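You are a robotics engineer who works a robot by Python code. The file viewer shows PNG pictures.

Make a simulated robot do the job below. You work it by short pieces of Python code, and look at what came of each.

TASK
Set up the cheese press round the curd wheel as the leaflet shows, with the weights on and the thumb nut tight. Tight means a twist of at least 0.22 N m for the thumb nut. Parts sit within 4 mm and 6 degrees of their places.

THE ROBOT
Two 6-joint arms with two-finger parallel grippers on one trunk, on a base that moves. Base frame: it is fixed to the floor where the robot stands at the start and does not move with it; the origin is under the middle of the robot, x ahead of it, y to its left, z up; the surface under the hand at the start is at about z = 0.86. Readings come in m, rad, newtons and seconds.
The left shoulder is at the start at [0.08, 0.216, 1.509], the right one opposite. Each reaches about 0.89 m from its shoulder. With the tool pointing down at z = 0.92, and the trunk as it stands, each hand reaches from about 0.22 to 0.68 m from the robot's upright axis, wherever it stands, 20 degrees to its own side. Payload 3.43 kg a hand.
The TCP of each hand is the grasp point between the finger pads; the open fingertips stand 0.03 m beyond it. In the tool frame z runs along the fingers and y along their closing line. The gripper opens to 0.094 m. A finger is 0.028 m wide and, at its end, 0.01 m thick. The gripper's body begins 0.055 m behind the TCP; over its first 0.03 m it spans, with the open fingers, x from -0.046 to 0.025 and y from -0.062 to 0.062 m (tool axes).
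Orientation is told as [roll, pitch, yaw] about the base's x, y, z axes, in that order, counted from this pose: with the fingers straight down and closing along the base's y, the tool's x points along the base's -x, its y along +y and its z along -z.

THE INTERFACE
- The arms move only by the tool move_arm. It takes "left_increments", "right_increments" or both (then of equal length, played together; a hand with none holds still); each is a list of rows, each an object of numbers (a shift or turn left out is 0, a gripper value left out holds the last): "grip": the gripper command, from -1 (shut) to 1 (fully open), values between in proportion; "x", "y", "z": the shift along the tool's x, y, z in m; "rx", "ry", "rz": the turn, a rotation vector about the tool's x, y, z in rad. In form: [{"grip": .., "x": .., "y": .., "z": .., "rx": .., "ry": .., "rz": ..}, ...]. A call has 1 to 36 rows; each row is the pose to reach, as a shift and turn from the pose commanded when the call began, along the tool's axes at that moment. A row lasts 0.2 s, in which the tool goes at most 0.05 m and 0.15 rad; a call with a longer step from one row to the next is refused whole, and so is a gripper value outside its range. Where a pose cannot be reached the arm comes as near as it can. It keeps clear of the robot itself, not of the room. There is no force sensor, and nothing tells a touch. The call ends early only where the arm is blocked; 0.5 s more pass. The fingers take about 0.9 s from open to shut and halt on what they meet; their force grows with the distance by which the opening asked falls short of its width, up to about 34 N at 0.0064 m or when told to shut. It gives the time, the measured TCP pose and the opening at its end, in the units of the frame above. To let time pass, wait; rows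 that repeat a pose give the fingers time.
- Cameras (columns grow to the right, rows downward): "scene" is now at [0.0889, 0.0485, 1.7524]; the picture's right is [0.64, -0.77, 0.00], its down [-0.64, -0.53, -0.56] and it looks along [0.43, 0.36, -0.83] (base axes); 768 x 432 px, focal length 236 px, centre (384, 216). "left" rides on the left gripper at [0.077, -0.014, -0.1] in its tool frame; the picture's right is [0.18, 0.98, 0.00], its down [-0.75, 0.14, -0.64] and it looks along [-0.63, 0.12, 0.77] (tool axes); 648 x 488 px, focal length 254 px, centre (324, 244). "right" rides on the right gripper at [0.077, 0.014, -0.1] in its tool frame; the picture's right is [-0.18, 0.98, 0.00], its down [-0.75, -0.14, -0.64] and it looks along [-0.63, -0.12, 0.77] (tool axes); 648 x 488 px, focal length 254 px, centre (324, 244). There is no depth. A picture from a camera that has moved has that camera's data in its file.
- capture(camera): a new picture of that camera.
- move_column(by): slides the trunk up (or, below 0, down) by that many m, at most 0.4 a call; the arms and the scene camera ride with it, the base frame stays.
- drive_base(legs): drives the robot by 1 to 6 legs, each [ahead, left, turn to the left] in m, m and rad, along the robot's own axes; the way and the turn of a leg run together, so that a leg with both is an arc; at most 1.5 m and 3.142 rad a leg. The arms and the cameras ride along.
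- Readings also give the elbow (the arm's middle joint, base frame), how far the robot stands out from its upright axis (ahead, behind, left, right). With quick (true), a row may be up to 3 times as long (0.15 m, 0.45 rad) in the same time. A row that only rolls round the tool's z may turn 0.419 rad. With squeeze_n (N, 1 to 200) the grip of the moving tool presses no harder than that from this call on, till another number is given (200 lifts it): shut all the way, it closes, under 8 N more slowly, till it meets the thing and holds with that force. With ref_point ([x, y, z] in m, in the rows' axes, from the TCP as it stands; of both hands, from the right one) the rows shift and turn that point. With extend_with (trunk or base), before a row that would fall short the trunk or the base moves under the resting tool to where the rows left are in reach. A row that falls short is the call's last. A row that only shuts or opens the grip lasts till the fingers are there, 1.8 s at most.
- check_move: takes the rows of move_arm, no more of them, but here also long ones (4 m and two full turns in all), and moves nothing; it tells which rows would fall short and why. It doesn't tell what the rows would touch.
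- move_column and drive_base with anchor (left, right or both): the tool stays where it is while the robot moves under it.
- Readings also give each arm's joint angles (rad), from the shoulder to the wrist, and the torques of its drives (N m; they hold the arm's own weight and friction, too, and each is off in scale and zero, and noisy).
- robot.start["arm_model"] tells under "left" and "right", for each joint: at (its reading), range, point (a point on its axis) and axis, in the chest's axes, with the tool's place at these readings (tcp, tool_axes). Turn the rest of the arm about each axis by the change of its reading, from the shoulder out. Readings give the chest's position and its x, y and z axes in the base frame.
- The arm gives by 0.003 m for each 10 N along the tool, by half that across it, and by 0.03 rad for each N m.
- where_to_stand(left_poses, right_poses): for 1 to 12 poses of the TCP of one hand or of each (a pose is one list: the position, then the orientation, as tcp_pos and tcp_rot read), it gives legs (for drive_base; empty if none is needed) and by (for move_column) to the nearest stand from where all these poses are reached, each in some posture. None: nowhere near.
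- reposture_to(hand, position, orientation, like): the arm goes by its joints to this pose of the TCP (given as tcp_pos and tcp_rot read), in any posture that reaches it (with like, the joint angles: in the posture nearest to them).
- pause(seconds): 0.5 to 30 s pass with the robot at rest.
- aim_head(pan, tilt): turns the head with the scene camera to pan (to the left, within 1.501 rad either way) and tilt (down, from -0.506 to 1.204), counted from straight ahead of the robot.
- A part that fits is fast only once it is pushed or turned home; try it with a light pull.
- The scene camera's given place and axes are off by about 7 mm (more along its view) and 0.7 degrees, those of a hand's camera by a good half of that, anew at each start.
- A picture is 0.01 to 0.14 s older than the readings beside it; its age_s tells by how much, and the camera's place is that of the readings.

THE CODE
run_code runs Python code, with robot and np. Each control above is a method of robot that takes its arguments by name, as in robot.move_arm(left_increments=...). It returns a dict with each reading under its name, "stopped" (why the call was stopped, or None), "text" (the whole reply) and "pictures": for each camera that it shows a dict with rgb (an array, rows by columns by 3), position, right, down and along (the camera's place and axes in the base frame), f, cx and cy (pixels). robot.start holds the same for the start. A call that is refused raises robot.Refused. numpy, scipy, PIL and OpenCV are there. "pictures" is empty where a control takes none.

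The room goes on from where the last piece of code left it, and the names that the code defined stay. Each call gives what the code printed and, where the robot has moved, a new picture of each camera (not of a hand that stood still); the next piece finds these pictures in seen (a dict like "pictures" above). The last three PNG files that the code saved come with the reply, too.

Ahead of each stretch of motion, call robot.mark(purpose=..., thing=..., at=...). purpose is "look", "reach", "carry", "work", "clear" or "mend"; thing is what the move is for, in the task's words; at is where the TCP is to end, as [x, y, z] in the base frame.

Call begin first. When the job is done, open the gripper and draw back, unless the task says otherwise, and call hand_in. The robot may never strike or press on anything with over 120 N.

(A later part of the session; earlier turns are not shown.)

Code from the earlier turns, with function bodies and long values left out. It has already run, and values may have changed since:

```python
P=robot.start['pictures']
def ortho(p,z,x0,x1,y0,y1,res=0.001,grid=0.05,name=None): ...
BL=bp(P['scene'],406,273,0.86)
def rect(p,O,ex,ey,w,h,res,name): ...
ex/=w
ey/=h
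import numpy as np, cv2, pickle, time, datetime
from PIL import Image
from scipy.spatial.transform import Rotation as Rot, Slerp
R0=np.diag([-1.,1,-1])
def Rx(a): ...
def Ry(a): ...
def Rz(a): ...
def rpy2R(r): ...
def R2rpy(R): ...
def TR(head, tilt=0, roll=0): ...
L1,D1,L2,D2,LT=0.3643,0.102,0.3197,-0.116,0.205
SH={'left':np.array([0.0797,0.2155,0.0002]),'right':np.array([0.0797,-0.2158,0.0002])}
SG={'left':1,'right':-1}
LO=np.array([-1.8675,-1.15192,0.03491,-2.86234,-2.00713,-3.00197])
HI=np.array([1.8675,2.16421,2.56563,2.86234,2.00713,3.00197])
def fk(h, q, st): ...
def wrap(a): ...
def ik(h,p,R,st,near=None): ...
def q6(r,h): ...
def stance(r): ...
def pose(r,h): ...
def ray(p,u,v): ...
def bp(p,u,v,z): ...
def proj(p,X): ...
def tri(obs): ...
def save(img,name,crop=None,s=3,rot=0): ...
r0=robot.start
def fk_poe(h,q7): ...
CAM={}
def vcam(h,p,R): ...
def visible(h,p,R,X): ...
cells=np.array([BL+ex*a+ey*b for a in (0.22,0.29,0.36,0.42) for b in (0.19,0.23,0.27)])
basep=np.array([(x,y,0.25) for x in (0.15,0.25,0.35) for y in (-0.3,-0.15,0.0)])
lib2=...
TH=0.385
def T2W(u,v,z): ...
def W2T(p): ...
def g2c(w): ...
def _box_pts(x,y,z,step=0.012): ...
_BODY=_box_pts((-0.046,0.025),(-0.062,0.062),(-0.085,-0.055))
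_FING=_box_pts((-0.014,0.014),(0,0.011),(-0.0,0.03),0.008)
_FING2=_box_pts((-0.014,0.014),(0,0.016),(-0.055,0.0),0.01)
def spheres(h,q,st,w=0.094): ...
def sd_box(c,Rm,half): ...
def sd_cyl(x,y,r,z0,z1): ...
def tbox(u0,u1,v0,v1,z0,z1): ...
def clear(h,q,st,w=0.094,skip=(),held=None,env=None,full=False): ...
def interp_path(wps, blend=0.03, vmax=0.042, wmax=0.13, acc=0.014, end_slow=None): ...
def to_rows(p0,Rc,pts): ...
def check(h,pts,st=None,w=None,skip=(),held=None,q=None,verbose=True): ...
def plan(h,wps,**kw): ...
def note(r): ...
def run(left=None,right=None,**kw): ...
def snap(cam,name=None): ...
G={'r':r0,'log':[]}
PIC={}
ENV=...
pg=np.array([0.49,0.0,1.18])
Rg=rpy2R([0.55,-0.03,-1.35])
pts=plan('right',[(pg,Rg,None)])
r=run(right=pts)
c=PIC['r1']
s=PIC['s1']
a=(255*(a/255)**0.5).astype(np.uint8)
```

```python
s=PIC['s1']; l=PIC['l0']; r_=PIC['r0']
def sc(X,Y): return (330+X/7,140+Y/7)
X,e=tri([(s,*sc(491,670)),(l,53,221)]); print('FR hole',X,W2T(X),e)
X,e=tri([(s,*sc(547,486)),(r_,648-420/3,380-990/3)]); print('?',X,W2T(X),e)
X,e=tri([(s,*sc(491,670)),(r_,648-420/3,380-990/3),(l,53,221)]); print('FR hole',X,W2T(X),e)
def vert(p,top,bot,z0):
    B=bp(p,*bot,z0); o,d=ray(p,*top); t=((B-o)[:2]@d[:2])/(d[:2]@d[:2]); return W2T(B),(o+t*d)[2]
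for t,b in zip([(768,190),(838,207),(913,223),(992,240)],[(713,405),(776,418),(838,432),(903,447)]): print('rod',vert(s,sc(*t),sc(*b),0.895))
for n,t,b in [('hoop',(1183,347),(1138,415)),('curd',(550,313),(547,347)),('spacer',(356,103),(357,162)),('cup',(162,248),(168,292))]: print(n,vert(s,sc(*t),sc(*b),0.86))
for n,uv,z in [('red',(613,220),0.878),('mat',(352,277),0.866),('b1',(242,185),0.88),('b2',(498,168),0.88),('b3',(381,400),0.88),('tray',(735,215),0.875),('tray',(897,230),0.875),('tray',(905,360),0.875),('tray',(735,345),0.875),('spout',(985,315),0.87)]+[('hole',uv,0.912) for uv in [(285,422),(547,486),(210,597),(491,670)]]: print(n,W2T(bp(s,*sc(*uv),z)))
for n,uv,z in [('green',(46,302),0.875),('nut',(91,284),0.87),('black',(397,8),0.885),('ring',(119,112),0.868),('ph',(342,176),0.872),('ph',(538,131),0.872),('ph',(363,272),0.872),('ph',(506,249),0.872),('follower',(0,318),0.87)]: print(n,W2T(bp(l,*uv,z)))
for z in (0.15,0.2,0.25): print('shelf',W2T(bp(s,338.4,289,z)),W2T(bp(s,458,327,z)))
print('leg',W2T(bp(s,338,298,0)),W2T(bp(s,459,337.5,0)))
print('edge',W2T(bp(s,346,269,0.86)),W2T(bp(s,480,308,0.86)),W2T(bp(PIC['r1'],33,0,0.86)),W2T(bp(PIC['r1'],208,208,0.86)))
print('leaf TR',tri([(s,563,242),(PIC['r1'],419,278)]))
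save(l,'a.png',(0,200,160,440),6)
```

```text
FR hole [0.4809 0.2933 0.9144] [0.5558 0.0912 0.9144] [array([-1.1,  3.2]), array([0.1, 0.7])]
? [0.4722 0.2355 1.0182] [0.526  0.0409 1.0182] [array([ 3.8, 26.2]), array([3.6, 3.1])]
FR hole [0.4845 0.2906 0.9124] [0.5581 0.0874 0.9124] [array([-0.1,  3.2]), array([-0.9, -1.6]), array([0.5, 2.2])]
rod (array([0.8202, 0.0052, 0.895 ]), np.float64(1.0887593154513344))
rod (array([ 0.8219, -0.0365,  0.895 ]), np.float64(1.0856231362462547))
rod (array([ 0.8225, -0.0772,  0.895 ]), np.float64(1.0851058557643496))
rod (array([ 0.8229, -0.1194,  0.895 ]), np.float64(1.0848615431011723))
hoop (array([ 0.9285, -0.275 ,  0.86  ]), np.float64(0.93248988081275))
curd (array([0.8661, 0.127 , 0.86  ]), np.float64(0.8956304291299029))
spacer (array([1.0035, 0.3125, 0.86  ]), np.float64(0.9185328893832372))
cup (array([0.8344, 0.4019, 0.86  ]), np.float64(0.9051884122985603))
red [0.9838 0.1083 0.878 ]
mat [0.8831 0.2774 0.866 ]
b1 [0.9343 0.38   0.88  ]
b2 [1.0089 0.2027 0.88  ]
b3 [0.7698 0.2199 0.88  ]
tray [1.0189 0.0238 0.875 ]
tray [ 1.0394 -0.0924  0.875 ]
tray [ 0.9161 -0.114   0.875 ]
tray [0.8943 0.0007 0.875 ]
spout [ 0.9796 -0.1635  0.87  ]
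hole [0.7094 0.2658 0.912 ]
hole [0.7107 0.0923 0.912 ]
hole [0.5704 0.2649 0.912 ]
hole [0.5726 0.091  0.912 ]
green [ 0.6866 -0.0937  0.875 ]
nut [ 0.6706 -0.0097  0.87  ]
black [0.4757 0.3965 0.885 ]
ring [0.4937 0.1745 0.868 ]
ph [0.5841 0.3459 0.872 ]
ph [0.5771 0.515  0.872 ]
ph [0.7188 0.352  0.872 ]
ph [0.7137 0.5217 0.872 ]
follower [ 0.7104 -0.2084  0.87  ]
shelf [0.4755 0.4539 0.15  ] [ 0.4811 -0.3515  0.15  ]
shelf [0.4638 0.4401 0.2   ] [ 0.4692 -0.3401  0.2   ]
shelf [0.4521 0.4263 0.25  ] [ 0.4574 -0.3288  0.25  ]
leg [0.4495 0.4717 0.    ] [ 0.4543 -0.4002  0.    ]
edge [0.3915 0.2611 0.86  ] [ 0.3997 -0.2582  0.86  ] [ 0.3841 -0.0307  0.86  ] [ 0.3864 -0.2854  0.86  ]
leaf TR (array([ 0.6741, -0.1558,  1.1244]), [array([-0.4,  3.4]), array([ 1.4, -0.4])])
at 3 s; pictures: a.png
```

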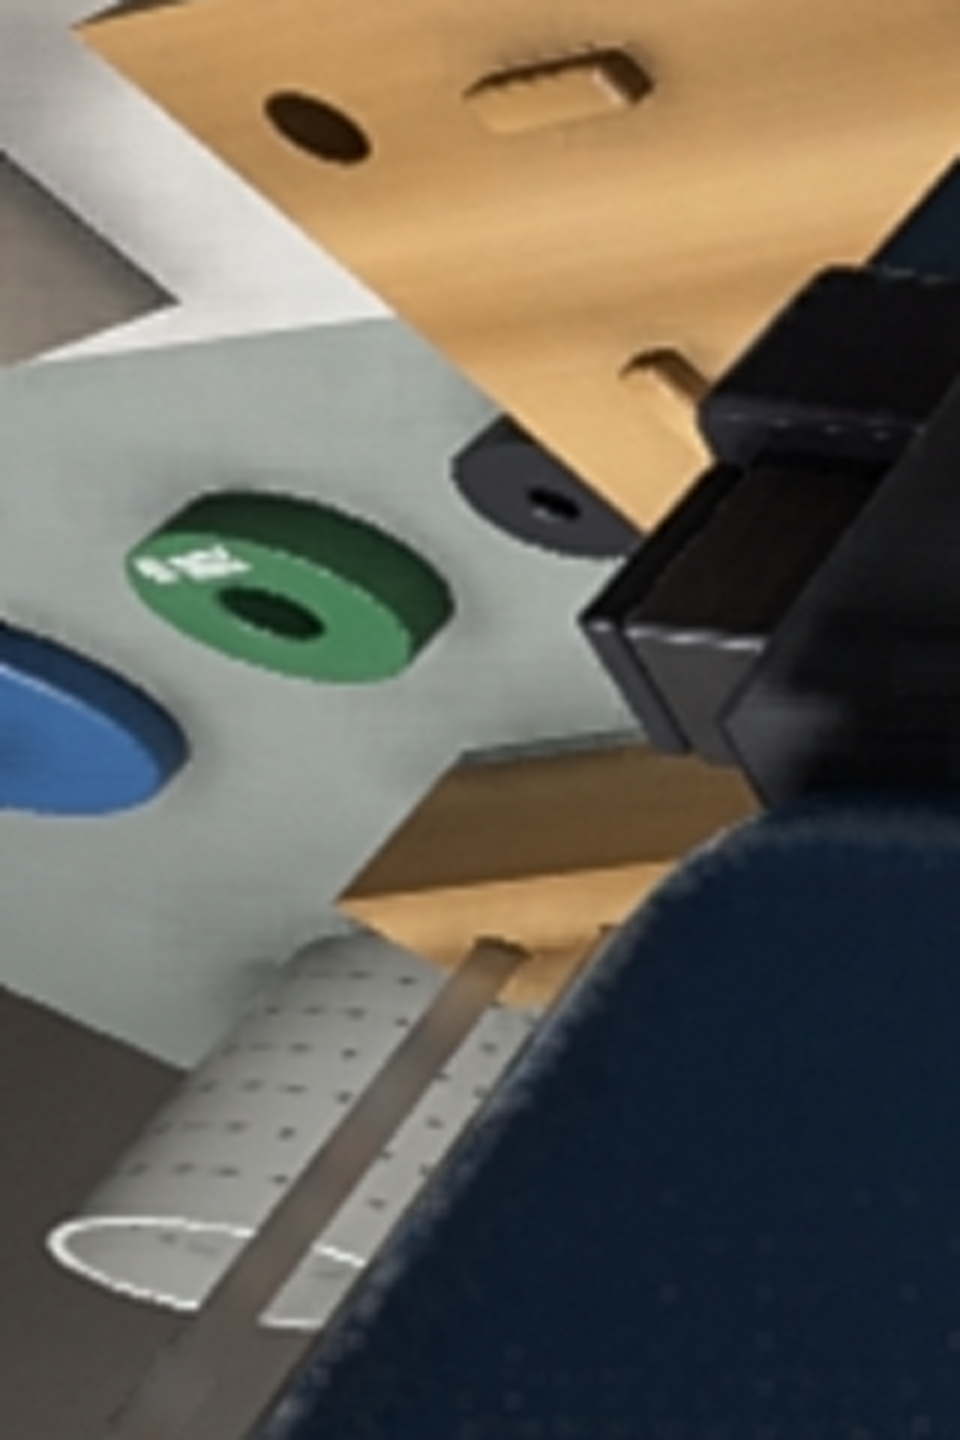

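```python
lib3=r'''
def tcyl(u,v,r,z0,z1):
    c=T2W(u,v,0); return sd_cyl(c[0],c[1],r,z0,z1)
BASE_OUT=np.array([(0.235,0),(0.24,0.185),(0.19,0.27),(0.11,0.305),(0,0.312),(-0.25,0.30),(-0.332,0.2),(-0.332,0)]); BASE_OUT=np.vstack([BASE_OUT,BASE_OUT*[1,-1]])
def umax(psi,lim=0.42): return lim-(BASE_OUT[:,0]*np.cos(psi)-BASE_OUT[:,1]*np.sin(psi)).max()
def mkst(u,v,psi,z):
    c=T2W(u,v,0); return np.array([c[0],c[1],TH+psi,z])
def arm_eval(h,p,R,ST,env):
    # ST: N x 4 stances. gives clearance of upper arm/forearm, joint margin
    s=SG[h]; W=p-LT*R[:,2]; c,sn=np.cos(ST[:,2]),np.sin(ST[:,2]); sh=SH[h]
    S=np.stack([ST[:,0]+c*sh[0]-sn*sh[1],ST[:,1]+sn*sh[0]+c*sh[1],ST[:,3]],1); w=W-S
    azw=np.arctan2(w[:,1],w[:,0]); r=np.hypot(w[:,0],w[:,1]); d=np.hypot(r,w[:,2])
    b=np.arccos(np.clip((d*d-L1*L1-L2*L2)/(2*L1*L2),-1,1)); a=np.arctan2(r,-w[:,2])-np.arctan2(L2*np.sin(b),L1+L2*np.cos(b))
    q2=a-D1; q4=a+b-D2-q2; q1=s*wrap(azw-ST[:,2]); f=q2+q4
    er=np.stack([np.cos(azw),np.sin(azw),0*azw],1); et=np.stack([-np.sin(azw),np.cos(azw),0*azw],1); ez=np.array([0,0,1.])
    dirv=lambda t: er*np.sin(t)[:,None]-ez*np.cos(t)[:,None]
    du,df=dirv(q2),dirv(f); X=np.cross(et,-df); A=np.stack([X,et,-df],1); M=A@(R@R0.T)
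    e1=np.arctan2(M[:,1,2],M[:,0,2]); e2=np.arccos(np.clip(M[:,2,2],-1,1)); e3=np.arctan2(M[:,2,1],-M[:,2,0])
    Q=np.stack([q1,q2,q4,s*e1,-e2,s*e3],1); lo=LO.copy(); lo[0]=-1.05
    mg=np.minimum(np.minimum(Q-lo,HI-Q).min(1),(L1+L2-d)*10); mg=np.minimum(mg,e2-0.2)
    cl=np.full(len(ST),-1.0); i=np.where(mg>0)[0]
    if len(i):
        E=S[i]+L1*dirv(a)[i]
        pts=np.concatenate([S[i,None]+np.linspace(0.1,0.35,8)[None,:,None]*du[i,None],E[:,None],W-np.linspace(0,0.3,11)[None,:,None]*df[i,None]],1); rad=np.array([0.052]*8+[0.055]+[0.042]*11)
        cl[i]=np.min([(fn(pts)-rad).min(1) for fn in env],0)
    return cl,mg
def hand_eval(h,p,R,env,w):
    cy=-0.014*SG[h]
    X=np.vstack([_BODY,[[0,0,z] for z in np.linspace(-0.205,-0.125,5)],[[0.086,cy,-0.111],[0.055,cy,-0.14]]]); rad=np.array([0]*len(_BODY)+[0.045]*5+[0.027,0.01])
    X=p+X@R.T
    return min((fn(X)-rad).min() for fn in env)
'''
open('lib3.py','w').write(lib3); exec(lib3)
LTL=np.array([0.535,0.248,1.123]); LTR=np.array([0.672,-0.155,1.124])
lex=(LTR-LTL)/np.linalg.norm(LTR-LTL); ln=np.cross([0,0,1.],lex); ley=0.5*ln+np.array([0,0,0.866]); print(lex,ln,ley,W2T(LTL),W2T(LTR))
ENV['leaflet']=sd_box((LTL+LTR)/2-ley*0.152,np.stack([lex,ley,np.cross(lex,ley)],1),[0.218,0.154,0.006])
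ENV['table']=tbox(0.385,1.07,-0.43,1.6,0.7,0.86); ENV['wall']=tbox(1.07,1.3,-2,2,0,2.5)
CU,CV=0.628,0.176
ENV['base']=tbox(CU-0.092,CU+0.092,CV-0.11,CV+0.11,0.86,0.914)
HOLES={'FR':(CU-.0685,CV-.086),'FL':(CU-.0685,CV+.086),'BR':(CU+.0685,CV-.086),'BL':(CU+.0685,CV+.086)}
RACK=[(0.807,0.004),(0.807,-0.037),(0.807,-0.078),(0.807,-0.119)]
e0=[ENV[k] for k in ('table','leaflet','base','wall')]
rodsP=[tcyl(*x,0.006,0.9,1.10) for x in HOLES.values()]; rodsR=[tcyl(*x,0.006,0.87,1.09) for x in RACK]
plateP=[tbox(CU-.088,CU+.088,CV-.105,CV+.105,0.92,1.05),tcyl(CU,CV,0.04,1.05,1.125)]
e1=e0+rodsP; e2=e1+plateP
# name: (pick (u,v,z grip point), pick env, place points, place env, fixed pick az, az change)
OPS={'rod1':((*RACK[0],1.05),e0+rodsR[1:],[(*HOLES['BR'],1.06)],e0),
'rod4':((*RACK[3],1.05),e0+rodsP[:3],[(*HOLES['FL'],1.06)],e0+rodsP[:1]),
'cup':((0.822,0.40,0.895),e1,[(0.494,0.175,0.90)],e1),
'mat':((0.83,0.235,0.895),e1,[(CU-0.04,CV-0.04,0.95)],e1),
'tray_sp':((0.965,-0.135,0.888),e1,[(CU-0.08,CV,0.945)],e1),
'tray_near':((0.895,-0.055,0.888),e1,[(CU,CV+0.06,0.948)],e1),
'tray_left':((0.93,0.01,0.888),e1,[(CU+0.06,CV,0.948)],e1),
'curd':((0.853,0.127,0.895),e1,[(CU,CV,0.96)],e1),
'hoop':((0.88,-0.255,0.945),e1,[(CU-0.045,CV,1.01)],e1),
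'follower':((0.715,-0.225,0.90),e1,[(CU,CV,1.0)],e1),
'spacer':((0.99,0.312,0.915),e1,[(CU,CV,1.03)],e1),
'plate':((0.648,0.434,0.93),e1,[(CU,CV,1.10)],e1),
'bush1':((0.921,0.38,0.892),e2,[(*HOLES['BL'],1.08)],e2),
'bush2':((0.996,0.203,0.892),e2,[(*HOLES['BR'],1.08)],e2),
'bush3':((0.757,0.22,0.892),e2,[(*HOLES['FL'],1.08)],e2),
'black':((0.476,0.397,0.892),e2,[(CU,CV,1.08)],e1),
'red':((0.971,0.108,0.892),e2,[(CU,CV,1.105)],e1),
'green':((0.687,-0.094,0.892),e2,[(CU,CV,1.125)],e1),
'nut':((0.671,-0.01,0.892),e2,[(CU,CV,1.135)],e1)}
V0=np.arange(-0.05,0.61,0.05); PS=np.radians([-60,-45,-30,-15,0,15,30,45,60]); ZS=np.array([1.508,1.45,1.40,1.35,1.30,1.25])
ST=np.array([mkst(umax(ps),v,ps,z) for ps in PS for v in V0 for z in ZS]); shp=(len(PS),len(V0),len(ZS))
print([round(umax(p),3) for p in PS])
TILTS=np.radians([-45,-30,-15,0,15,30,45]); AZ=np.radians(np.arange(-180,180,22.5))
t0=time.time(); RES={}
def scan(h,pt,env,lift):
    out=np.full((len(TILTS),len(AZ),len(ST)),-1.0)
    for i,t in enumerate(TILTS):
        for j,az in enumerate(AZ):
            R=TR(TH+az,t); p=T2W(*pt); hc=hand_eval(h,p,R,env,0.05)
            if hc<0.008: continue
            cl,mg=arm_eval(h,p,R,ST,env); cl2,mg2=arm_eval(h,p+[0,0,lift],R,ST,env[:1])
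            out[i,j]=np.where(np.minimum(mg,mg2)>0.05,cl,-1)
    return out
for n in list(OPS)[:9]:
    pk,pe,pl,ple=OPS[n]
    for h in ('left','right'): RES[n,h]=(scan(h,pk,pe,0.05),scan(h,pl[0],ple,0.06))
print(time.time()-t0)
```

```text
[ 0.3219 -0.9468  0.0023] [ 0.9468  0.3219 -0.    ] [0.4734 0.1609 0.866 ] [0.589  0.0289 1.123 ] [ 0.5646 -0.396   1.124 ]
[np.float64(0.091), np.float64(0.095), np.float64(0.12), np.float64(0.14), np.float64(0.18), np.float64(0.14), np.float64(0.12), np.float64(0.095), np.float64(0.091)]
13.218358278274536
at 3 s; pictures: none, as the robot has not moved
```

```python
for n in list(OPS)[9:]:
    pk,pe,pl,ple=OPS[n]
    for h in ('left','right'): RES[n,h]=(scan(h,pk,pe,0.05),scan(h,pl[0],ple,0.06))
def table(h,ips,thr=0.02):
    print('==',h,'psi',np.degrees(PS[ips]).round(),' v0:',' '.join('%5.2f'%v for v in V0))
    for n in OPS:
        a,b=RES[n,h]; A=a.reshape(len(TILTS),len(AZ),*shp)[:,:,ips]; B=b.reshape(len(TILTS),len(AZ),*shp)[:,:,ips]
        if n=='tray_sp' or n=='tray_near': A=A[:,[4,12]]; 
        if n=='tray_left': A=A[:,[0,8]]
        if n=='tray_sp': B=B[:,[0,8]]
        if n=='tray_near': B=B[:,[0,8]]
        if n=='tray_left': B=B[:,[4,12]]
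        A=A.max(1);B=B.max(1)  # tilt,v,z
        row=[]
        for iv in range(len(V0)):
            ok=[(abs(t),k) for k,t in enumerate(TILTS) if A[k,iv].max()>thr and B[k,iv].max()>thr]
            ok2=[(abs(t),k) for k,t in enumerate(TILTS) if A[k,iv].max()>thr]
            if ok: k=min(ok)[1]; row.append('%3d/%d'%(round(np.degrees(TILTS[k])),np.argmax(A[k,iv]>thr)))
            elif ok2: row.append('    p')
            else: row.append('    .')
        print('%-24s'%n,' '.join(row))
table('left',1);table('left',4);table('right',4);table('right',7)
```

```text
.     .     .     .     .     .     .     .     .
tray_left                    .     .     .     .     .     .     .     .     .     .     .     .     .     .
curd                     -30/0 -15/0 -15/0 -15/0   0/1   0/1     .     .     . -45/3 -45/4 -45/5     .     .
hoop                     -15/1     .     .     .     .     .     .     .     .     .     .     .     .     .
follower                     .     .     .     .     .     .     .     .     .     .     .     .     .     .
spacer                       .     . -30/5     .     . -30/2  15/3 -15/4 -15/5  15/5 -30/4 -30/5 -45/4 -45/5
plate                    -30/0 -30/0 -30/0 -30/0 -30/0 -30/0 -30/0 -30/0 -30/0 -30/0 -30/0 -15/0 -15/0   0/0
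bush1                        .     .     .     p -30/1 -30/1 -30/1 -30/1 -30/1 -30/1  15/2 -15/3 -15/3 -15/4
bush2                        .     .     .     .     .     .     . -45/5 -45/4 -45/4 -45/5     .     .     .
bush3                        .     .     .     .     .     .     .     . -45/2     . -45/3 -45/4 -45/5     .
black                    -30/0 -30/0 -30/0 -30/0 -30/0 -30/0 -30/0 -30/0 -30/0 -30/0 -15/0 -15/0 -15/0   0/0
red                          .     .     .     .     .     .     .     .     .     .     .     .     .     .
green                        .     .     .     .     .     .     .     .     .     .     .     .     .     .
nut                          .     .     .     .     .     .     .     .     .     .     .     .     .     .
== left psi 0.0  v0: -0.05  0.00  0.05  0.10  0.15  0.20  0.25  0.30  0.35  0.40  0.45  0.50  0.55  0.60
rod1                     -15/0 -15/0 -15/0 -15/0 -15/0 -15/1 -15/3 -30/2 -45/3  45/5     .     .     .     .
rod4                     -30/0 -30/0 -30/0 -30/0 -30/1 -30/4 -45/4     .     .     .     .     .     .     .
cup                      -15/1 -15/1   0/1   0/1   0/1   0/1   0/1   0/1 -15/0     p     p     p     p     p
mat                      -15/0 -15/0 -15/1 -30/0 -30/1  45/0  45/0 -15/3 -15/3 -15/4     p     p     p     .
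tray_sp                      .     .     .     .     .     .     .     .     .     .     .     .     .     .
tray_near                    .     .     .     .     .     .     .     .     .     .     .     .     .     .
tray_left                    .     .     .     .     .     .     .     .     .     .     .     .     .     .
curd                     -15/1 -15/1 -15/1 -15/1     .     .     . -45/5     .     .     .     .     .     .
hoop                         .     .     .     .     .     .     .     .     .     .     .     .     .     .
follower                     .     .     .     .     .     .     .     .     .     .     .     .     .     .
spacer                       .     .     . -45/3 -30/4 -30/4 -30/4 -30/5     p     p     .     .     .     .
plate                    -30/0 -30/0 -30/0 -30/0 -30/0 -30/0 -30/0 -30/0 -15/0 -15/0   0/0   0/0 -15/0 -30/0
bush1                        . -45/2 -30/2 -30/2 -30/2 -30/2 -30/2 -15/3 -15/4 -15/5 -30/4 -30/5 -45/4     .
bush2                        .     .     .     .     .     .     .     .     .     .     .     .     .     .
bush3                        .     .     .     .     .     .     .     .     .     .     .     .     .     .
black                    -30/0 -30/0 -30/0 -30/0 -30/0 -30/0 -30/0 -15/0 -15/0 -15/0   0/0   0/0 -15/0 -30/0
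red                          .     .     .     .     .     .     .     .     .     .     .     .     .     .
green                        .     .     .     .     .     .     .     .     .     .     .     .     .     .
nut                          .     .     .     .     .     .     .     .     .     .     .     .     .     .
== right psi 0.0  v0: -0.05  0.00  0.05  0.10  0.15  0.20  0.25  0.30  0.35  0.40  0.45  0.50  0.55  0.60
rod1                       0/0 -15/0 -15/0 -15/0 -15/0 -15/0 -15/0  15/0 -15/0 -15/0 -15/0 -15/0 -15/0 -15/0
rod4                     -15/0 -15/0 -15/0 -15/0 -15/0 -30/0 -30/0 -30/0 -30/0 -30/0 -30/0 -30/0 -30/0 -30/2
cup                          .     .     .     .     .     .     .     . -15/1 -15/1 -15/0   0/1   0/1   0/1
mat                          .     .     .     .     .     p     p  15/0  15/0  15/0  15/1 -45/1 -45/1 -45/1
tray_sp                      .     .     .     .     .     .     .     .     .     .     .     .     .     .
tray_near                    .     .     .     .     .     .     .     .     .     .     .     .     .     .
tray_left                    .     .     .     .     .     .     .     .     .     .     .     .     .     .
curd                         .     .     .     .     .     .     .     . -15/1 -15/1   0/2 -15/1  15/1     .
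hoop                     -15/0 -15/0 -15/1 -30/0 -15/1     .     .     .     .     .     .     .     .     .
follower                     .     .     .     .     .     .     .     .     .     .     .     .     .     .
spacer                       .     .     .     .     .     .     .     .  45/4     .     . -45/5 -30/4 -30/4
plate                        .     .     .     .     p -30/0 -30/0 -30/0 -30/0 -30/0 -30/0 -30/0 -30/0 -30/0
bush1                        .     .     .     .     .     .     .     .     .     . -45/2 -30/2 -30/2 -30/2
bush2                        .     .     .     .     .     .     .     .     .     .     .     .     .     .
bush3                        .     .     .     .     .     .     .     .     .     .     .     .     .     .
black                        .     .     .     . -45/0 -30/0 -30/0 -30/0 -30/0 -30/0 -30/0 -30/0 -30/0 -30/0
red                          .     .     .     .     .     .     .     .     .     .     .     .     .     .
green                        .     .     .     .     .     .     .     .     .     .     .     .     .     .
nut                          .     .     .     .     .     .     .     .     .     .     .     .     .     .
== right psi 45.0  v0: -0.05  0.00  0.05  0.10  0.15  0.20  0.25  0.30  0.35  0.40  0.45  0.50  0.55  0.60
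rod1                     -15/0     .     . -45/0 -30/0 -30/0 -30/0 -30/0  15/0 -15/0 -15/0 -15/0 -15/0 -15/2
rod4                         .     .     .     . -30/0 -30/0 -30/0 -45/0 -30/0 -45/0 -30/0 -30/1 -30/3  45/3
cup                          .     .     .     .     .     .   0/1 -15/0   0/0   0/0   0/0   0/0   0/0 -15/0
mat                          .     .     .     p     p  15/0  15/0  15/0  15/0 -45/0 -45/0  45/0  45/0 -45/0
tray_sp                      .     .     .     .     .     .     .     .     .     .     .     .     .     .
tray_near                    .     .     .     .     .     .     .     .     .     .     .     .     .     .
tray_left                    .     .     .     .     .     .     .     .     .     .     .     .     .     .
curd                         .     .     . -30/0 -30/0 -15/0 -15/0 -15/0   0/1   0/1     .     .     .     p
hoop                     -15/0 -15/0 -15/0     . -15/1     .     .     .     .     .     .     .     .     .
follower                     .     .     .     .     .     .     .     .     .     .     .     .     .     .
spacer                       .     .     .     .     .     . -30/5     .     . -15/4 -15/4 -15/4 -15/4  15/5
plate                    -30/3 -30/1 -30/0 -30/0 -30/0 -30/0 -30/0 -30/0 -30/0 -30/0 -30/0 -30/0 -30/0 -30/0
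bush1                        .     .     .     .     .     .     . -45/1 -30/1 -30/1 -30/1 -30/1 -30/1 -30/1
bush2                        .     .     .     .     .     .     .     .     .     .     . -45/5 -45/4 -45/4
bush3                        .     .     .     .     .     .     .     .     .     .     .     . -45/2 -45/3
black                    -30/0 -30/0 -30/0 -30/0 -30/0 -30/0 -30/0 -30/0 -30/0 -30/0 -30/0 -30/0 -30/0 -30/0
red                          .     .     .     .     .     .     .     .     .     .     .     .     .     .
green                        .     .     .     .     .     .     .     .     .     .     .     .     .     .
nut                          .     .     .     .     .     .     .     .     .     .     .     .     .     .
at 3 s; pictures: none, as the robot has not moved
```

```python
from scipy.optimize import differential_evolution
def best_pick(h,pt,env,azs=None,N=1500,M=260,seed=0,tl=(-70,70),lim=0.425,top=1,hcmin=0.008):
    rng=np.random.default_rng(seed); p=T2W(*pt); out=[]
    ps=rng.uniform(-1.2,1.2,N); ST_=np.array([mkst(umax(a,lim),rng.uniform(-0.02,0.7),a,min(1.508,rng.uniform(1.2,1.56))) for a in ps])
    for k in range(M):
        t=np.radians(rng.uniform(*tl)); az=rng.uniform(-np.pi,np.pi) if azs is None else rng.choice(azs)
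        R=TR(TH+az,t); hc=hand_eval(h,p,R,env,0.05)
        if hc<hcmin: continue
        cl,mg=arm_eval(h,p,R,ST_,env); cl=np.where(mg>0.04,cl,-1); i=np.argmax(cl)
        s=ST_[i]; tt=W2T([s[0],s[1],0])
        out.append((round(cl[i],3),'hc %.3f tilt %d az %d | u %.2f v %.2f psi %d z %.2f'%(hc,np.degrees(t),np.degrees(az),tt[0],tt[1],np.degrees(s[2]-TH),s[3])))
    out.sort(reverse=True); return [(float(a),b) for a,b in out[:top]]
t0=time.time()
for n,azs in [('tray_sp',[np.pi/2,-np.pi/2]),('tray_near',[np.pi/2,-np.pi/2]),('tray_left',[0,np.pi]),('follower',None),('red',None),('green',None),('nut',None),('bush2',None),('bush3',None)]:
    for h in ('left','right'):
        print(n,h,best_pick(h,OPS[n][0],OPS[n][1],azs))
        print('      empty press',best_pick(h,OPS[n][0],e0,azs,M=120))
print(time.time()-t0)
```

```text
tray_sp left [(-0.041, 'hc 0.043 tilt 6 az -90 | u 0.09 v -0.01 psi -55 z 1.23')]
      empty press [(-0.041, 'hc 0.043 tilt 6 az -90 | u 0.09 v -0.01 psi -55 z 1.23')]
tray_sp right [(-0.023, 'hc 0.043 tilt -2 az 90 | u 0.10 v -0.01 psi 67 z 1.31')]
      empty press [(-0.027, 'hc 0.043 tilt 4 az -90 | u 0.10 v -0.01 psi 67 z 1.31')]
tray_near left [(0.022, 'hc 0.010 tilt -64 az 90 | u 0.09 v 0.16 psi -54 z 1.28')]
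      empty press [(0.105, 'hc 0.036 tilt 37 az -90 | u 0.11 v 0.19 psi -34 z 1.27')]
tray_near right [(0.022, 'hc 0.010 tilt -64 az 90 | u 0.10 v 0.22 psi 68 z 1.30')]
      empty press [(0.111, 'hc 0.031 tilt 40 az -90 | u 0.10 v 0.42 psi 49 z 1.28')]
tray_left left [(0.033, 'hc 0.076 tilt 13 az 0 | u 0.10 v 0.04 psi -66 z 1.48')]
      empty press [(0.101, 'hc 0.062 tilt -21 az 180 | u 0.10 v 0.36 psi -63 z 1.25')]
tray_left right [(0.032, 'hc 0.071 tilt 20 az 0 | u 0.10 v 0.04 psi 65 z 1.51')]
      empty press [(0.102, 'hc 0.064 tilt -20 az 180 | u 0.10 v 0.44 psi 60 z 1.21')]
follower left [(0.022, 'hc 0.072 tilt -23 az 14 | u 0.10 v 0.04 psi -65 z 1.51')]
      empty press [(0.043, 'hc 0.029 tilt -59 az 91 | u 0.10 v 0.44 psi -60 z 1.20')]
follower right [(0.018, 'hc 0.084 tilt 18 az 168 | u 0.13 v 0.15 psi 24 z 1.51')]
      empty press [(0.04, 'hc 0.029 tilt -59 az 91 | u 0.10 v 0.54 psi 47 z 1.21')]
red left [(0.026, 'hc 0.017 tilt -62 az 108 | u 0.10 v 0.43 psi -51 z 1.21')]
      empty press [(0.133, 'hc 0.046 tilt -39 az 146 | u 0.11 v 0.15 psi -36 z 1.42')]
red right [(0.033, 'hc 0.017 tilt -62 az 108 | u 0.10 v 0.58 psi 57 z 1.21')]
      empty press [(0.13, 'hc 0.046 tilt -39 az 146 | u 0.13 v 0.52 psi 27 z 1.38')]
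green left [(0.006, 'hc 0.036 tilt 32 az -126 | u 0.13 v 0.10 psi -29 z 1.50')]
      empty press [(0.088, 'hc 0.040 tilt -43 az 62 | u 0.11 v 0.37 psi -38 z 1.25')]
green right [(0.007, 'hc 0.041 tilt 32 az -126 | u 0.10 v 0.31 psi 56 z 1.51')]
      empty press [(0.084, 'hc 0.040 tilt -43 az 62 | u 0.11 v 0.58 psi 39 z 1.28')]
nut left [(0.016, 'hc 0.016 tilt 21 az 172 | u 0.10 v 0.30 psi -67 z 1.51')]
      empty press [(0.083, 'hc 0.012 tilt -31 az 4 | u 0.10 v 0.45 psi -65 z 1.24')]
nut right [(0.01, 'hc 0.015 tilt 12 az -173 | u 0.10 v 0.42 psi 50 z 1.51')]
      empty press [(0.103, 'hc 0.011 tilt 32 az -126 | u 0.10 v 0.64 psi 45 z 1.28')]
bush2 left [(0.091, 'hc 0.027 tilt -54 az 117 | u 0.10 v 0.51 psi -57 z 1.25')]
      empty press [(0.141, 'hc 0.042 tilt -34 az -166 | u 0.10 v 0.35 psi -68 z 1.40')]
bush2 right [(0.106, 'hc 0.027 tilt -54 az 117 | u 0.10 v 0.63 psi 66 z 1.20')]
      empty press [(0.141, 'hc 0.040 tilt -36 az -167 | u 0.10 v 0.42 psi 63 z 1.39')]
bush3 left [(0.087, 'hc 0.010 tilt -61 az 57 | u 0.13 v 0.39 psi -24 z 1.32')]
      empty press [(0.157, 'hc 0.041 tilt -21 az 18 | u 0.11 v 0.19 psi -35 z 1.51')]
bush3 right [(0.094, 'hc 0.020 tilt -59 az 42 | u 0.10 v 0.69 psi 64 z 1.20')]
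      empty press [(0.159, 'hc 0.052 tilt 27 az -178 | u 0.10 v 0.36 psi 66 z 1.49')]
20.73113441467285
at 3 s; pictures: none, as the robot has not moved
```

```python
def draw_sph(im,p,C,rad,s,off,col):
    for c,r in zip(C,np.broadcast_to(rad,len(C))):
        o=np.array(p['position']); d=c-o; L=np.linalg.norm(d); d/=L
        a=np.cross(d,[0.3,0.5,0.8]); a/=np.linalg.norm(a); b=np.cross(d,a); th=np.linspace(0,2*np.pi,40)[:,None]
        rr=r*np.sqrt(max(1e-6,1-(r/L)**2)); cc=o+d*(L-r*r/L)
        uv=(proj(p,cc+rr*(np.cos(th)*a+np.sin(th)*b))-off)*s
        cv2.polylines(im,[np.round(uv*8).astype(np.int32)],True,col,1,cv2.LINE_AA,3)
def big(p,crop,s):
    return cv2.resize(np.ascontiguousarray(p['rgb'][crop[1]:crop[3],crop[0]:crop[2]]),None,fx=s,fy=s,interpolation=cv2.INTER_CUBIC)
crop=(290,145,600,432); s_=4.5
p=PIC['s0']; im=big(p,crop,s_)
for h in ('left','right'):
    f=fk(h,q6(r0,h),stance(r0))
    off=np.array(crop[:2])+np.array([0,3.0])
    draw_sph(im,p,[f['W']],0.038,s_,off,(255,255,0)); draw_sph(im,p,[f['W']-t*f['df'] for t in (0.08,0.16,0.24)],0.038,s_,off,(255,255,0))
    draw_sph(im,p,[f['E']],0.047,s_,off,(255,0,0)); draw_sph(im,p,[f['S']+t*f['du'] for t in (0.2,0.28)],0.047,s_,off,(0,255,0))
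Image.fromarray(im).save('a.png')
```

```text
at 3 s; pictures: a.png
```

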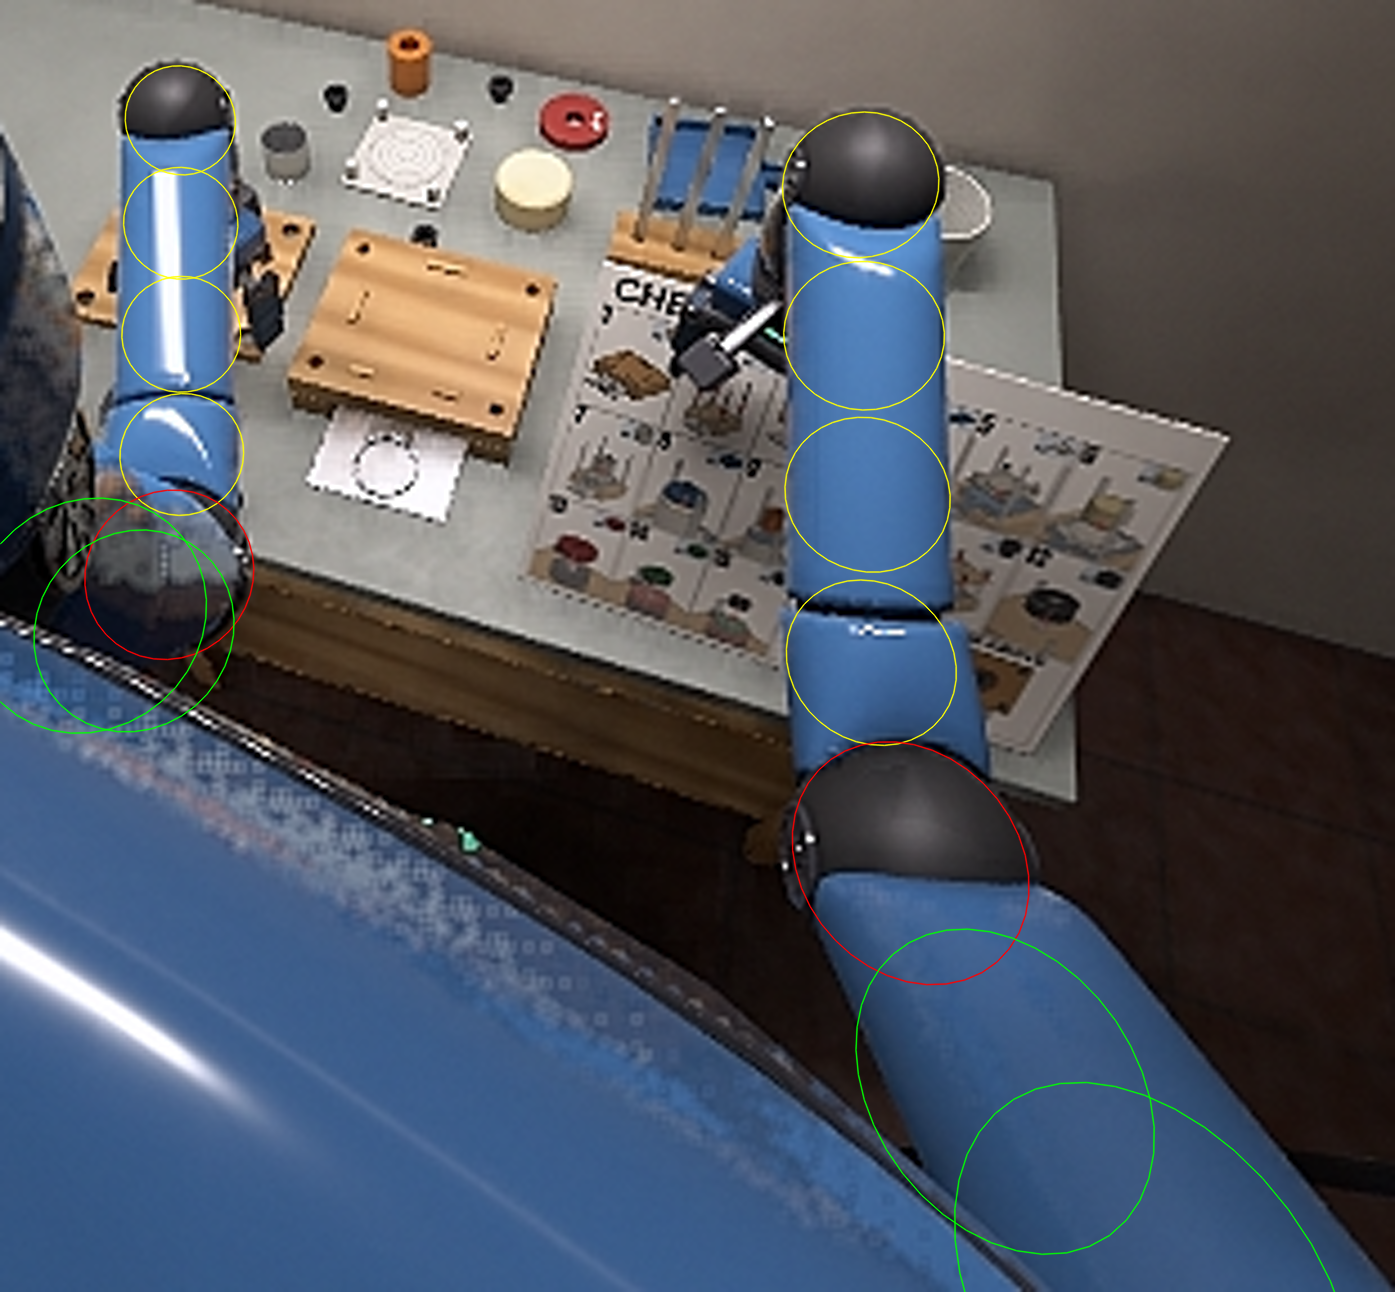

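```python
lib2=lib2.replace("""t=np.linspace(0,0.35,12)[:,None]; out['upper']=(f['S']+t*f['du'],0.052)""","""t=np.linspace(0.1,1,16)[:,None]; out['upper']=(f['S']+t*(f['E']-f['S']),0.052)""").replace("""out['elbow']=(f['E'][None],0.055)""","""t=np.linspace(0,1,7)[:,None]; out['elbow']=(f['E']+t*(f['W']-0.216*f['df']-f['E']),0.052-0.01*t[:,0])""").replace("""t=np.linspace(0,0.30,16)[:,None]; out['fore']=(f['W']-t*f['df'],0.042)""","""t=np.linspace(0,0.216,14)[:,None]; out['fore']=(f['W']-t*f['df'],0.040)""")
lib3=lib3.replace("""pts=np.concatenate([S[i,None]+np.linspace(0.1,0.35,8)[None,:,None]*du[i,None],E[:,None],W-np.linspace(0,0.3,11)[None,:,None]*df[i,None]],1); rad=np.array([0.052]*8+[0.055]+[0.042]*11)""",
"""P5=W-0.216*df[i]; pts=np.concatenate([S[i,None]+np.linspace(0.4,0.93,8)[None,:,None]*(E-S[i])[:,None],E[:,None]+np.linspace(0,0.8,5)[None,:,None]*(P5-E)[:,None],W-np.linspace(0,0.216,11)[None,:,None]*df[i,None]],1); rad=np.array([0.052]*8+[0.052,.05,.048,.046,.044]+[0.040]*11)""")
open('lib2.py','w').write(lib2); exec(lib2); open('lib3.py','w').write(lib3); exec(lib3)
def opt_pick(h,pt,env,azs=None,lim=0.425,tl=(-60,60),psl=(-1.3,-0.2),seed=0,iters=250,vr=(0.0,0.7),mgmin=0.05,wt=0.0):
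    rng=np.random.default_rng(seed); p=T2W(*pt)
    def ev(t,az,X):
        R=TR(TH+az,t); hc=hand_eval(h,p,R,env,0.05)
        if hc<0.005: return -1,X[0],hc,-1
        u=np.interp(X[:,1],_pg,_ug)+lim-0.42; ST_=np.stack([u*np.cos(TH)-X[:,0]*np.sin(TH),u*np.sin(TH)+X[:,0]*np.cos(TH),TH+X[:,1],X[:,2]],1)
        cl,mg=arm_eval(h,p,R,ST_,env); cl=np.where(mg>mgmin,cl,-1); i=np.argmax(cl)
        return min(cl[i],hc*1.5)-wt*abs(t),X[i],hc,cl[i]
    lo=np.array([vr[0],psl[0],1.15]);hi=np.array([vr[1],psl[1],1.508]); cand=[]
    for k in range(150):
        t=np.radians(rng.uniform(*tl)); az=rng.uniform(-np.pi,np.pi) if azs is None else rng.choice(azs)
        X=np.clip(rng.uniform(lo,hi+[0,0,0.08],(700,3)),lo,hi); cand.append(ev(t,az,X)+(t,az))
    cand.sort(key=lambda x:-x[0]); out=[]
    for b in cand[:3]:
        for k in range(iters//3):
            sg=rng.choice([0.03,0.1,0.3]); t=np.clip(b[4]+rng.normal()*sg*0.6,*np.radians(tl)); az=b[5]+(rng.normal()*sg if azs is None else 0)
            X=np.clip(b[1]+rng.normal(size=(200,3))*[0.03,0.15,0.03],lo,hi); c=ev(t,az,X)+(t,az)
            if c[0]>b[0]: b=c
        out.append(b)
    out.sort(key=lambda x:-x[0])
    return ['arm %.3f hand %.3f tilt %d az %d | v %.2f psi %d z %.3f'%(b[3],b[2],np.degrees(b[4]),np.degrees(wrap(b[5])),b[1][0],np.degrees(b[1][1]),b[1][2]) for b in out]
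_pg=np.linspace(-1.6,1.6,161); _ug=np.array([umax(a) for a in _pg])
t0=time.time()
for n,azs in [('tray_sp',[np.pi/2,-np.pi/2]),('tray_near',[np.pi/2,-np.pi/2]),('tray_left',[0,np.pi]),('hoop',None),('follower',None),('red',None),('green',None),('nut',None),('bush2',None),('bush3',None)]:
    print(n,*opt_pick('left',OPS[n][0],OPS[n][1],azs)[:2],sep='\n    ')
print(time.time()-t0)
```

```text
tray_sp
    arm 0.008 hand 0.043 tilt 9 az -90 | v 0.00 psi -74 z 1.318
    arm 0.008 hand 0.043 tilt 11 az -90 | v 0.00 psi -74 z 1.319
tray_near
    arm 0.050 hand 0.083 tilt 0 az 90 | v 0.00 psi -74 z 1.469
    arm 0.050 hand 0.081 tilt -1 az 90 | v 0.00 psi -74 z 1.469
tray_left
    arm 0.047 hand 0.078 tilt 10 az 0 | v 0.00 psi -74 z 1.469
    arm 0.047 hand 0.079 tilt 8 az 0 | v 0.00 psi -69 z 1.462
hoop
    arm 0.085 hand 0.120 tilt 8 az -72 | v 0.00 psi -74 z 1.504
    arm 0.083 hand 0.084 tilt -3 az 176 | v 0.00 psi -74 z 1.495
follower
    arm 0.029 hand 0.070 tilt 28 az -178 | v 0.00 psi -71 z 1.508
    arm 0.028 hand 0.068 tilt -26 az -9 | v 0.00 psi -71 z 1.508
red
    arm 0.029 hand 0.019 tilt 46 az -73 | v 0.57 psi -73 z 1.150
    arm 0.028 hand 0.020 tilt 46 az -73 | v 0.57 psi -74 z 1.150
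green
    arm 0.014 hand 0.024 tilt 26 az -118 | v 0.33 psi -72 z 1.508
    arm 0.011 hand 0.048 tilt -37 az -6 | v 0.07 psi -74 z 1.508
nut
    arm 0.018 hand 0.017 tilt 20 az 173 | v 0.33 psi -73 z 1.508
    arm 0.017 hand 0.017 tilt 19 az 174 | v 0.32 psi -69 z 1.508
bush2
    arm 0.067 hand 0.043 tilt -41 az 138 | v 0.67 psi -74 z 1.150
    arm 0.066 hand 0.043 tilt -41 az 138 | v 0.67 psi -74 z 1.160
bush3
    arm 0.053 hand 0.035 tilt -47 az 26 | v 0.61 psi -68 z 1.234
    arm 0.051 hand 0.033 tilt -45 az 25 | v 0.64 psi -74 z 1.228
12.958070039749146
at 3 s; pictures: none, as the robot has not moved
```

```python
def toolview(p,name,x=0.014,res=0.0002,yr=(-0.085,0.085),zr=(-0.065,0.045),gamma=0.5):
    t,R=p['tcp']; ys=np.arange(*yr,res); zs=np.arange(*zr,res); Y,Z=np.meshgrid(ys,zs)
    W=t+np.stack([np.full_like(Y,x),Y,Z],-1)@R.T; uv=(proj(p,W)-0.5).astype(np.float32)
    im=cv2.remap(np.ascontiguousarray(p['rgb']),uv[...,0],uv[...,1],cv2.INTER_CUBIC); im=(255*(im/255.)**gamma).astype(np.uint8)
    for y in np.arange(-0.08,0.081,0.01):
        for z in np.arange(-0.06,0.041,0.01):
            cv2.drawMarker(im,(int(round((y-yr[0])/res)),int(round((z-zr[0])/res))),(255,255,0) if abs(y)>1e-6 and abs(z)>1e-6 else (255,0,0),cv2.MARKER_CROSS,5,1)
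    if name: Image.fromarray(im).save(name)
    return im
Image.fromarray(np.vstack([toolview(PIC['l0'],None),toolview(PIC['r1'],None,gamma=0.8)])).save('a.png')
```

```text
at 3 s; pictures: a.png
```

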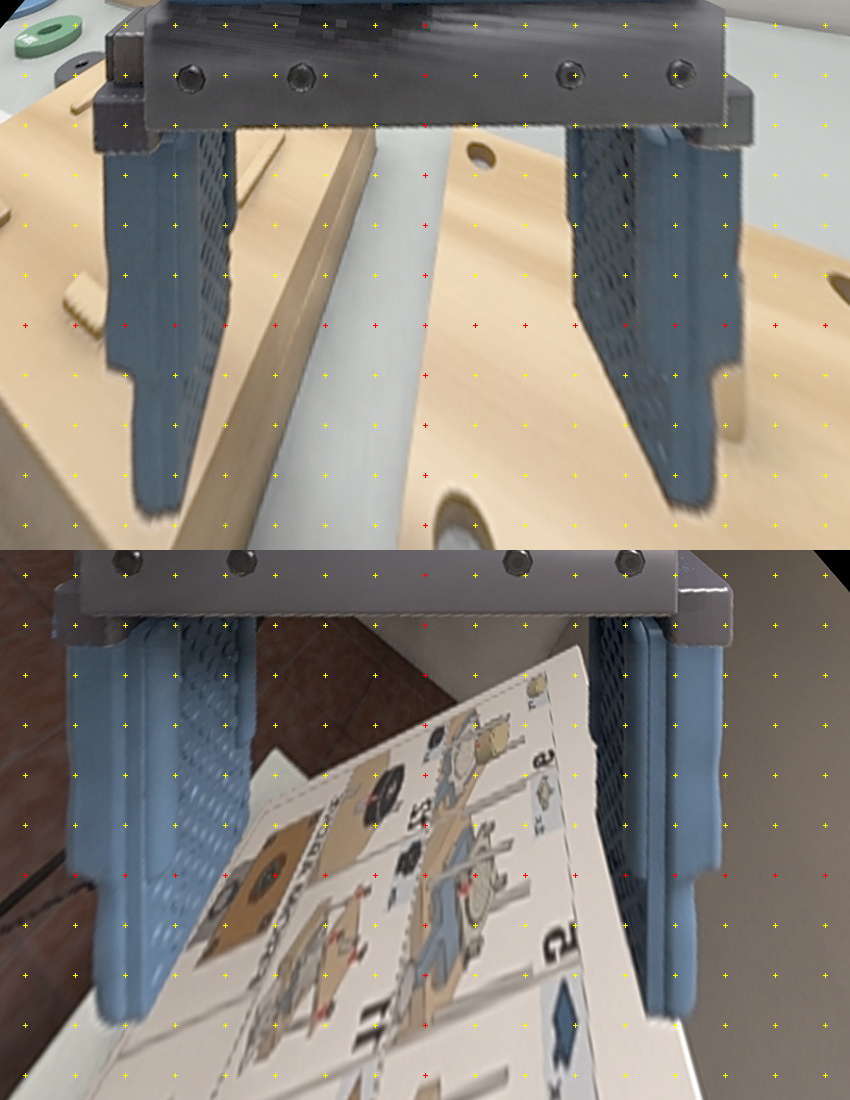

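```python
lib4=r'''
def vcam(h,p,R):
    t,C=CAM[h]; A=R@C
    return dict(position=p+R@t,right=A[:,0],down=A[:,1],along=A[:,2],f=253.6,cx=324.,cy=244.)
def gmask(h,w):
    c=vcam(h,np.zeros(3),np.eye(3)); m=np.zeros((488,648),np.uint8)
    bx=[((-0.046,0.027),(-0.052,0.052),(-0.11,-0.055))]
    for s in (1,-1): bx+=[((-0.014,0.014),(s*w/2,s*(w/2+0.01)),(0,0.031)),((-0.014,0.014),(s*w/2,s*(w/2+0.017)),(-0.055,0))]
    for b in bx:
        X=np.array([(x,y,z) for x in b[0] for y in b[1] for z in b[2]]); cv2.fillConvexPoly(m,cv2.convexHull(np.clip(proj(c,X),-3000,3000).astype(np.int32)),1)
    return cv2.dilate(m,np.ones((9,9),np.uint8))
def visible(h,p,R,X,w=0.094):
    c=vcam(h,p,R); X=np.atleast_2d(X); uv=proj(c,X); z=(X-c['position'])@c['along']
    ok=(z>0.01)&(uv[:,0]>3)&(uv[:,0]<645)&(uv[:,1]>3)&(uv[:,1]<485)
    iu=np.clip(uv.astype(int),0,[647,487]); return ok&(gmask(h,w)[iu[:,1],iu[:,0]]==0),uv
def see(h,p,R,pts,w=0.094):
    ok,uv=visible(h,p,R,np.array([T2W(*x) for x in pts.values()]),w)
    print('  sees:',', '.join('%s(%d,%d)'%(k,*u) for k,o,u in zip(pts,ok,uv) if o),'| not:',[k for k,o in zip(pts,ok) if not o])
def TT(az,tilt,roll=0): return TR(TH+np.radians(az),np.radians(tilt),np.radians(roll))
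def big(p,crop,s):
    return cv2.resize(np.ascontiguousarray(p['rgb'][crop[1]:crop[3],crop[0]:crop[2]]),None,fx=s,fy=s,interpolation=cv2.INTER_CUBIC)
'''
open('lib4.py','w').write(lib4); exec(lib4)
POI={k:(*v,0.912) for k,v in HOLES.items()}; POI.update(green=(0.687,-0.094,0.87),nut=(0.671,-0.01,0.87),foll=(0.715,-0.225,0.88),rack1=(*RACK[0],0.895),rack4=(*RACK[3],0.895),top1=(*RACK[0],1.085),top4=(*RACK[3],1.085),cup=(0.822,0.40,0.89),ring=(0.494,0.175,0.87),mat=(0.87,0.277,0.87),curd=(0.853,0.127,0.89),LTL=tuple(W2T(LTL)),tray=(0.95,-0.04,0.87))
for i,x in enumerate(RACK): ENV['rack%d'%(i+1)]=tcyl(*x,0.006,0.87,1.088)
ENV['plate']=tbox(0.56,0.74,0.325,0.54,0.86,0.875); ENV['pin']=tcyl(0.648,0.434,0.008,0.86,0.96)
for pa,Ra in [(T2W(0.56,0.27,1.07),TT(-15,12)),(T2W(0.58,0.26,1.08),TT(-20,15)),(T2W(0.55,0.29,1.06),TT(-25,12))]:
    pts=plan('left',[(pa,Ra,g2c(0.026))]); check('left',pts); see('left',pa,Ra,POI,0.026)
pb=T2W(0.765,0.01,1.135);Rb=TT(0,32)
pts=interp_path([(pa,Ra,None),(T2W(0.68,0.12,1.14),TT(-8,27),None),(pb,Rb,None)]); check('left',pts,w=0.026,q=ik('left',pa,Ra,stance(G['r']))[0]); see('left',pb,Rb,POI,0.026)
for i,x in enumerate(RACK):
    print(i,[np.round(ik('left',T2W(*x,z),TT(0,32),stance(G['r']))[1],3) for z in (1.06,1.13)])
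for k,x in HOLES.items():
    print(k,[ik('left',T2W(*x,z),TT(0,32),stance(G['r'])) for z in (1.06,1.13)])
```

```text
left rows 5 joint margin (0.126, 4, array([ 0.681 ,  0.1266,  1.9347,  0.1158, -1.8809, -0.5125])) max dq (0.1, 2) 
  clear [(0.0662, 'fing', 'base', 0), (0.1035, 'fing', 'plate', 0), (0.1075, 'fing', 'pin', 0), (0.1183, 'fing', 'table', 0), (0.1227, 'body', 'pin', 0)]
  sees: FR(141,114), FL(322,102), BR(205,216), BL(331,212), green(95,196), nut(140,185), foll(30,216), rack1(190,255), rack4(126,256), cup(416,253) | not: ['top1', 'top4', 'ring', 'mat', 'curd', 'LTL', 'tray']
left rows 5 joint margin (0.147, 3, array([ 0.6791,  0.1642,  1.8859,  0.1455, -1.8599, -0.5923])) max dq (0.1, 2) 
  clear [(0.0672, 'fing', 'base', 0), (0.1043, 'fing', 'plate', 0), (0.1071, 'fing', 'pin', 0), (0.1193, 'fing', 'table', 0), (0.1241, 'body', 'pin', 0)]
  sees: FR(149,93), FL(332,59), BR(221,199), green(117,186), nut(157,171), foll(62,210), rack1(210,240), rack4(151,244), cup(441,227), tray(229,269) | not: ['BL', 'top1', 'top4', 'ring', 'mat', 'curd', 'LTL']
left rows 4 joint margin (0.128, 3, array([ 0.7544,  0.1215,  1.9078,  0.1581, -1.8795, -0.7463])) max dq (0.11, 1) 
  clear [(0.0684, 'fing', 'base', 0), (0.1054, 'fing', 'plate', 0), (0.1089, 'fing', 'pin', 0), (0.1201, 'fing', 'table', 0), (0.1256, 'body', 'pin', 0)]
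  sees: FR(150,162), FL(303,125), BR(222,241), BL(336,224), green(131,233), nut(165,219), foll(85,256), cup(435,253), ring(193,54) | not: ['rack1', 'rack4', 'top1', 'top4', 'mat', 'curd', 'LTL', 'tray']
left rows 11 joint margin (0.137, 0, array([ 0.7208,  0.1282,  1.9153,  0.1601, -1.8703, -0.691 ])) max dq (0.13, 2) 
  clear [(0.0296, 'fing', 'rack1', 10), (0.0353, 'fing', 'rack2', 10), (0.0379, 'cam', 'leaflet', 8), (0.0661, 'fing', 'rack3', 10), (0.0693, 'body', 'leaflet', 5)]
  sees: rack1(335,16), top1(314,191), top4(130,160), mat(526,107), curd(429,83), tray(289,107) | not: ['FR', 'FL', 'BR', 'BL', 'green', 'nut', 'foll', 'rack4', 'cup', 'ring', 'LTL']
0 [np.float64(0.532), np.float64(0.676)]
1 [np.float64(0.412), np.float64(0.678)]
2 [np.float64(0.268), np.float64(0.528)]
3 [np.float64(0.102), np.float64(0.356)]
FR [(array([ 0.1202, -0.1036,  2.0749, -0.1405, -1.43  ,  0.2458]), np.float64(0.49071362507951166)), (array([ 0.1202, -0.0231,  2.2291, -0.1397, -1.6624,  0.2131]), np.float64(0.33653575284779036))]
FL [(array([ 0.6863, -0.0946,  2.0659,  0.1594, -1.435 , -0.2794]), np.float64(0.4997169607711123)), (array([ 0.6863, -0.0145,  2.2196,  0.1586, -1.6658, -0.2425]), np.float64(0.34132425222356955))]
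BR [(array([ 0.2018,  0.255 ,  1.6422, -0.0992, -1.3473,  0.1779]), np.float64(0.6597897031246862)), (array([ 0.2018,  0.3142,  1.7867, -0.0967, -1.5501,  0.1578]), np.float64(0.4570511280162268))]
BL [(array([ 0.5942,  0.2612,  1.6335,  0.1131, -1.3474, -0.2033]), np.float64(0.6597067958476126)), (array([ 0.5942,  0.32  ,  1.7781,  0.1103, -1.5495, -0.1805]), np.float64(0.4576185284080696))]
at 3 s; pictures: none, as the robot has not moved
```

```python
pa,Ra=T2W(0.56,0.27,1.07),TT(-15,12)
robot.mark(purpose='reach',thing='first rod',at=T2W(*RACK[0],1.06).tolist())
pts=plan('left',[(pa,Ra,g2c(0.026))]); r=run(left=pts)
c=snap('left','l1'); snap('scene','s2'); save(c,'a.png',(0,0,648,340),2.8)
print(r['text'])
```

```text
left at [0.4154 0.4585 1.0698] T [0.5572 0.2689 1.0698] err mm [-2.2 -2.  -0.2] rot err [-0.0002  0.0014 -0.0012] w 0.0261 t 4.6
t: 4.6
left_tcp_pos: [0.4154, 0.4585, 1.0698]
left_tcp_rot: [0.0, -0.208, 0.122]
left_gripper_width: 0.0261
left_joint angles: [0.682, 0.122, 0.0, 1.941, 0.115, -1.885, -0.515]
left_joint torques: [-0.2, 10.25, 0.06, 5.92, 0.16, 0.0, -0.05]
left_elbow: [0.1444, 0.2679, 1.1531]
right_tcp_pos: [0.4907, 0.0006, 1.1813]
right_tcp_rot: [0.546, -0.03, -1.35]
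right_gripper_width: 0.0937
right_joint angles: [-0.576, 0.204, 0.0, 2.138, -0.213, -1.826, 1.808]
right_joint torques: [-0.49, 10.13, 0.13, 7.35, -0.13, 0.78, -0.02]
right_elbow: [0.1705, -0.1554, 1.1589]
left joints allow a turn about the tool's z of: [2.443, -3.491]
trunk travel left (down, up): [-0.84, 0.0]
robot x, y, heading: [0.0016, -0.0017, -0.001]
stands out: [0.556, 0.332, 0.509, 0.312]
chest position: [0.0004, 0.0004, 1.5082]
chest axes: [[1.0, 0.0, -0.0003], [0.0, 1.0, 0.0], [0.0003, 0.0, 1.0]]
head pan, tilt: [0.689, 0.974]
at 5 s; pictures: scene, left, a.png
```

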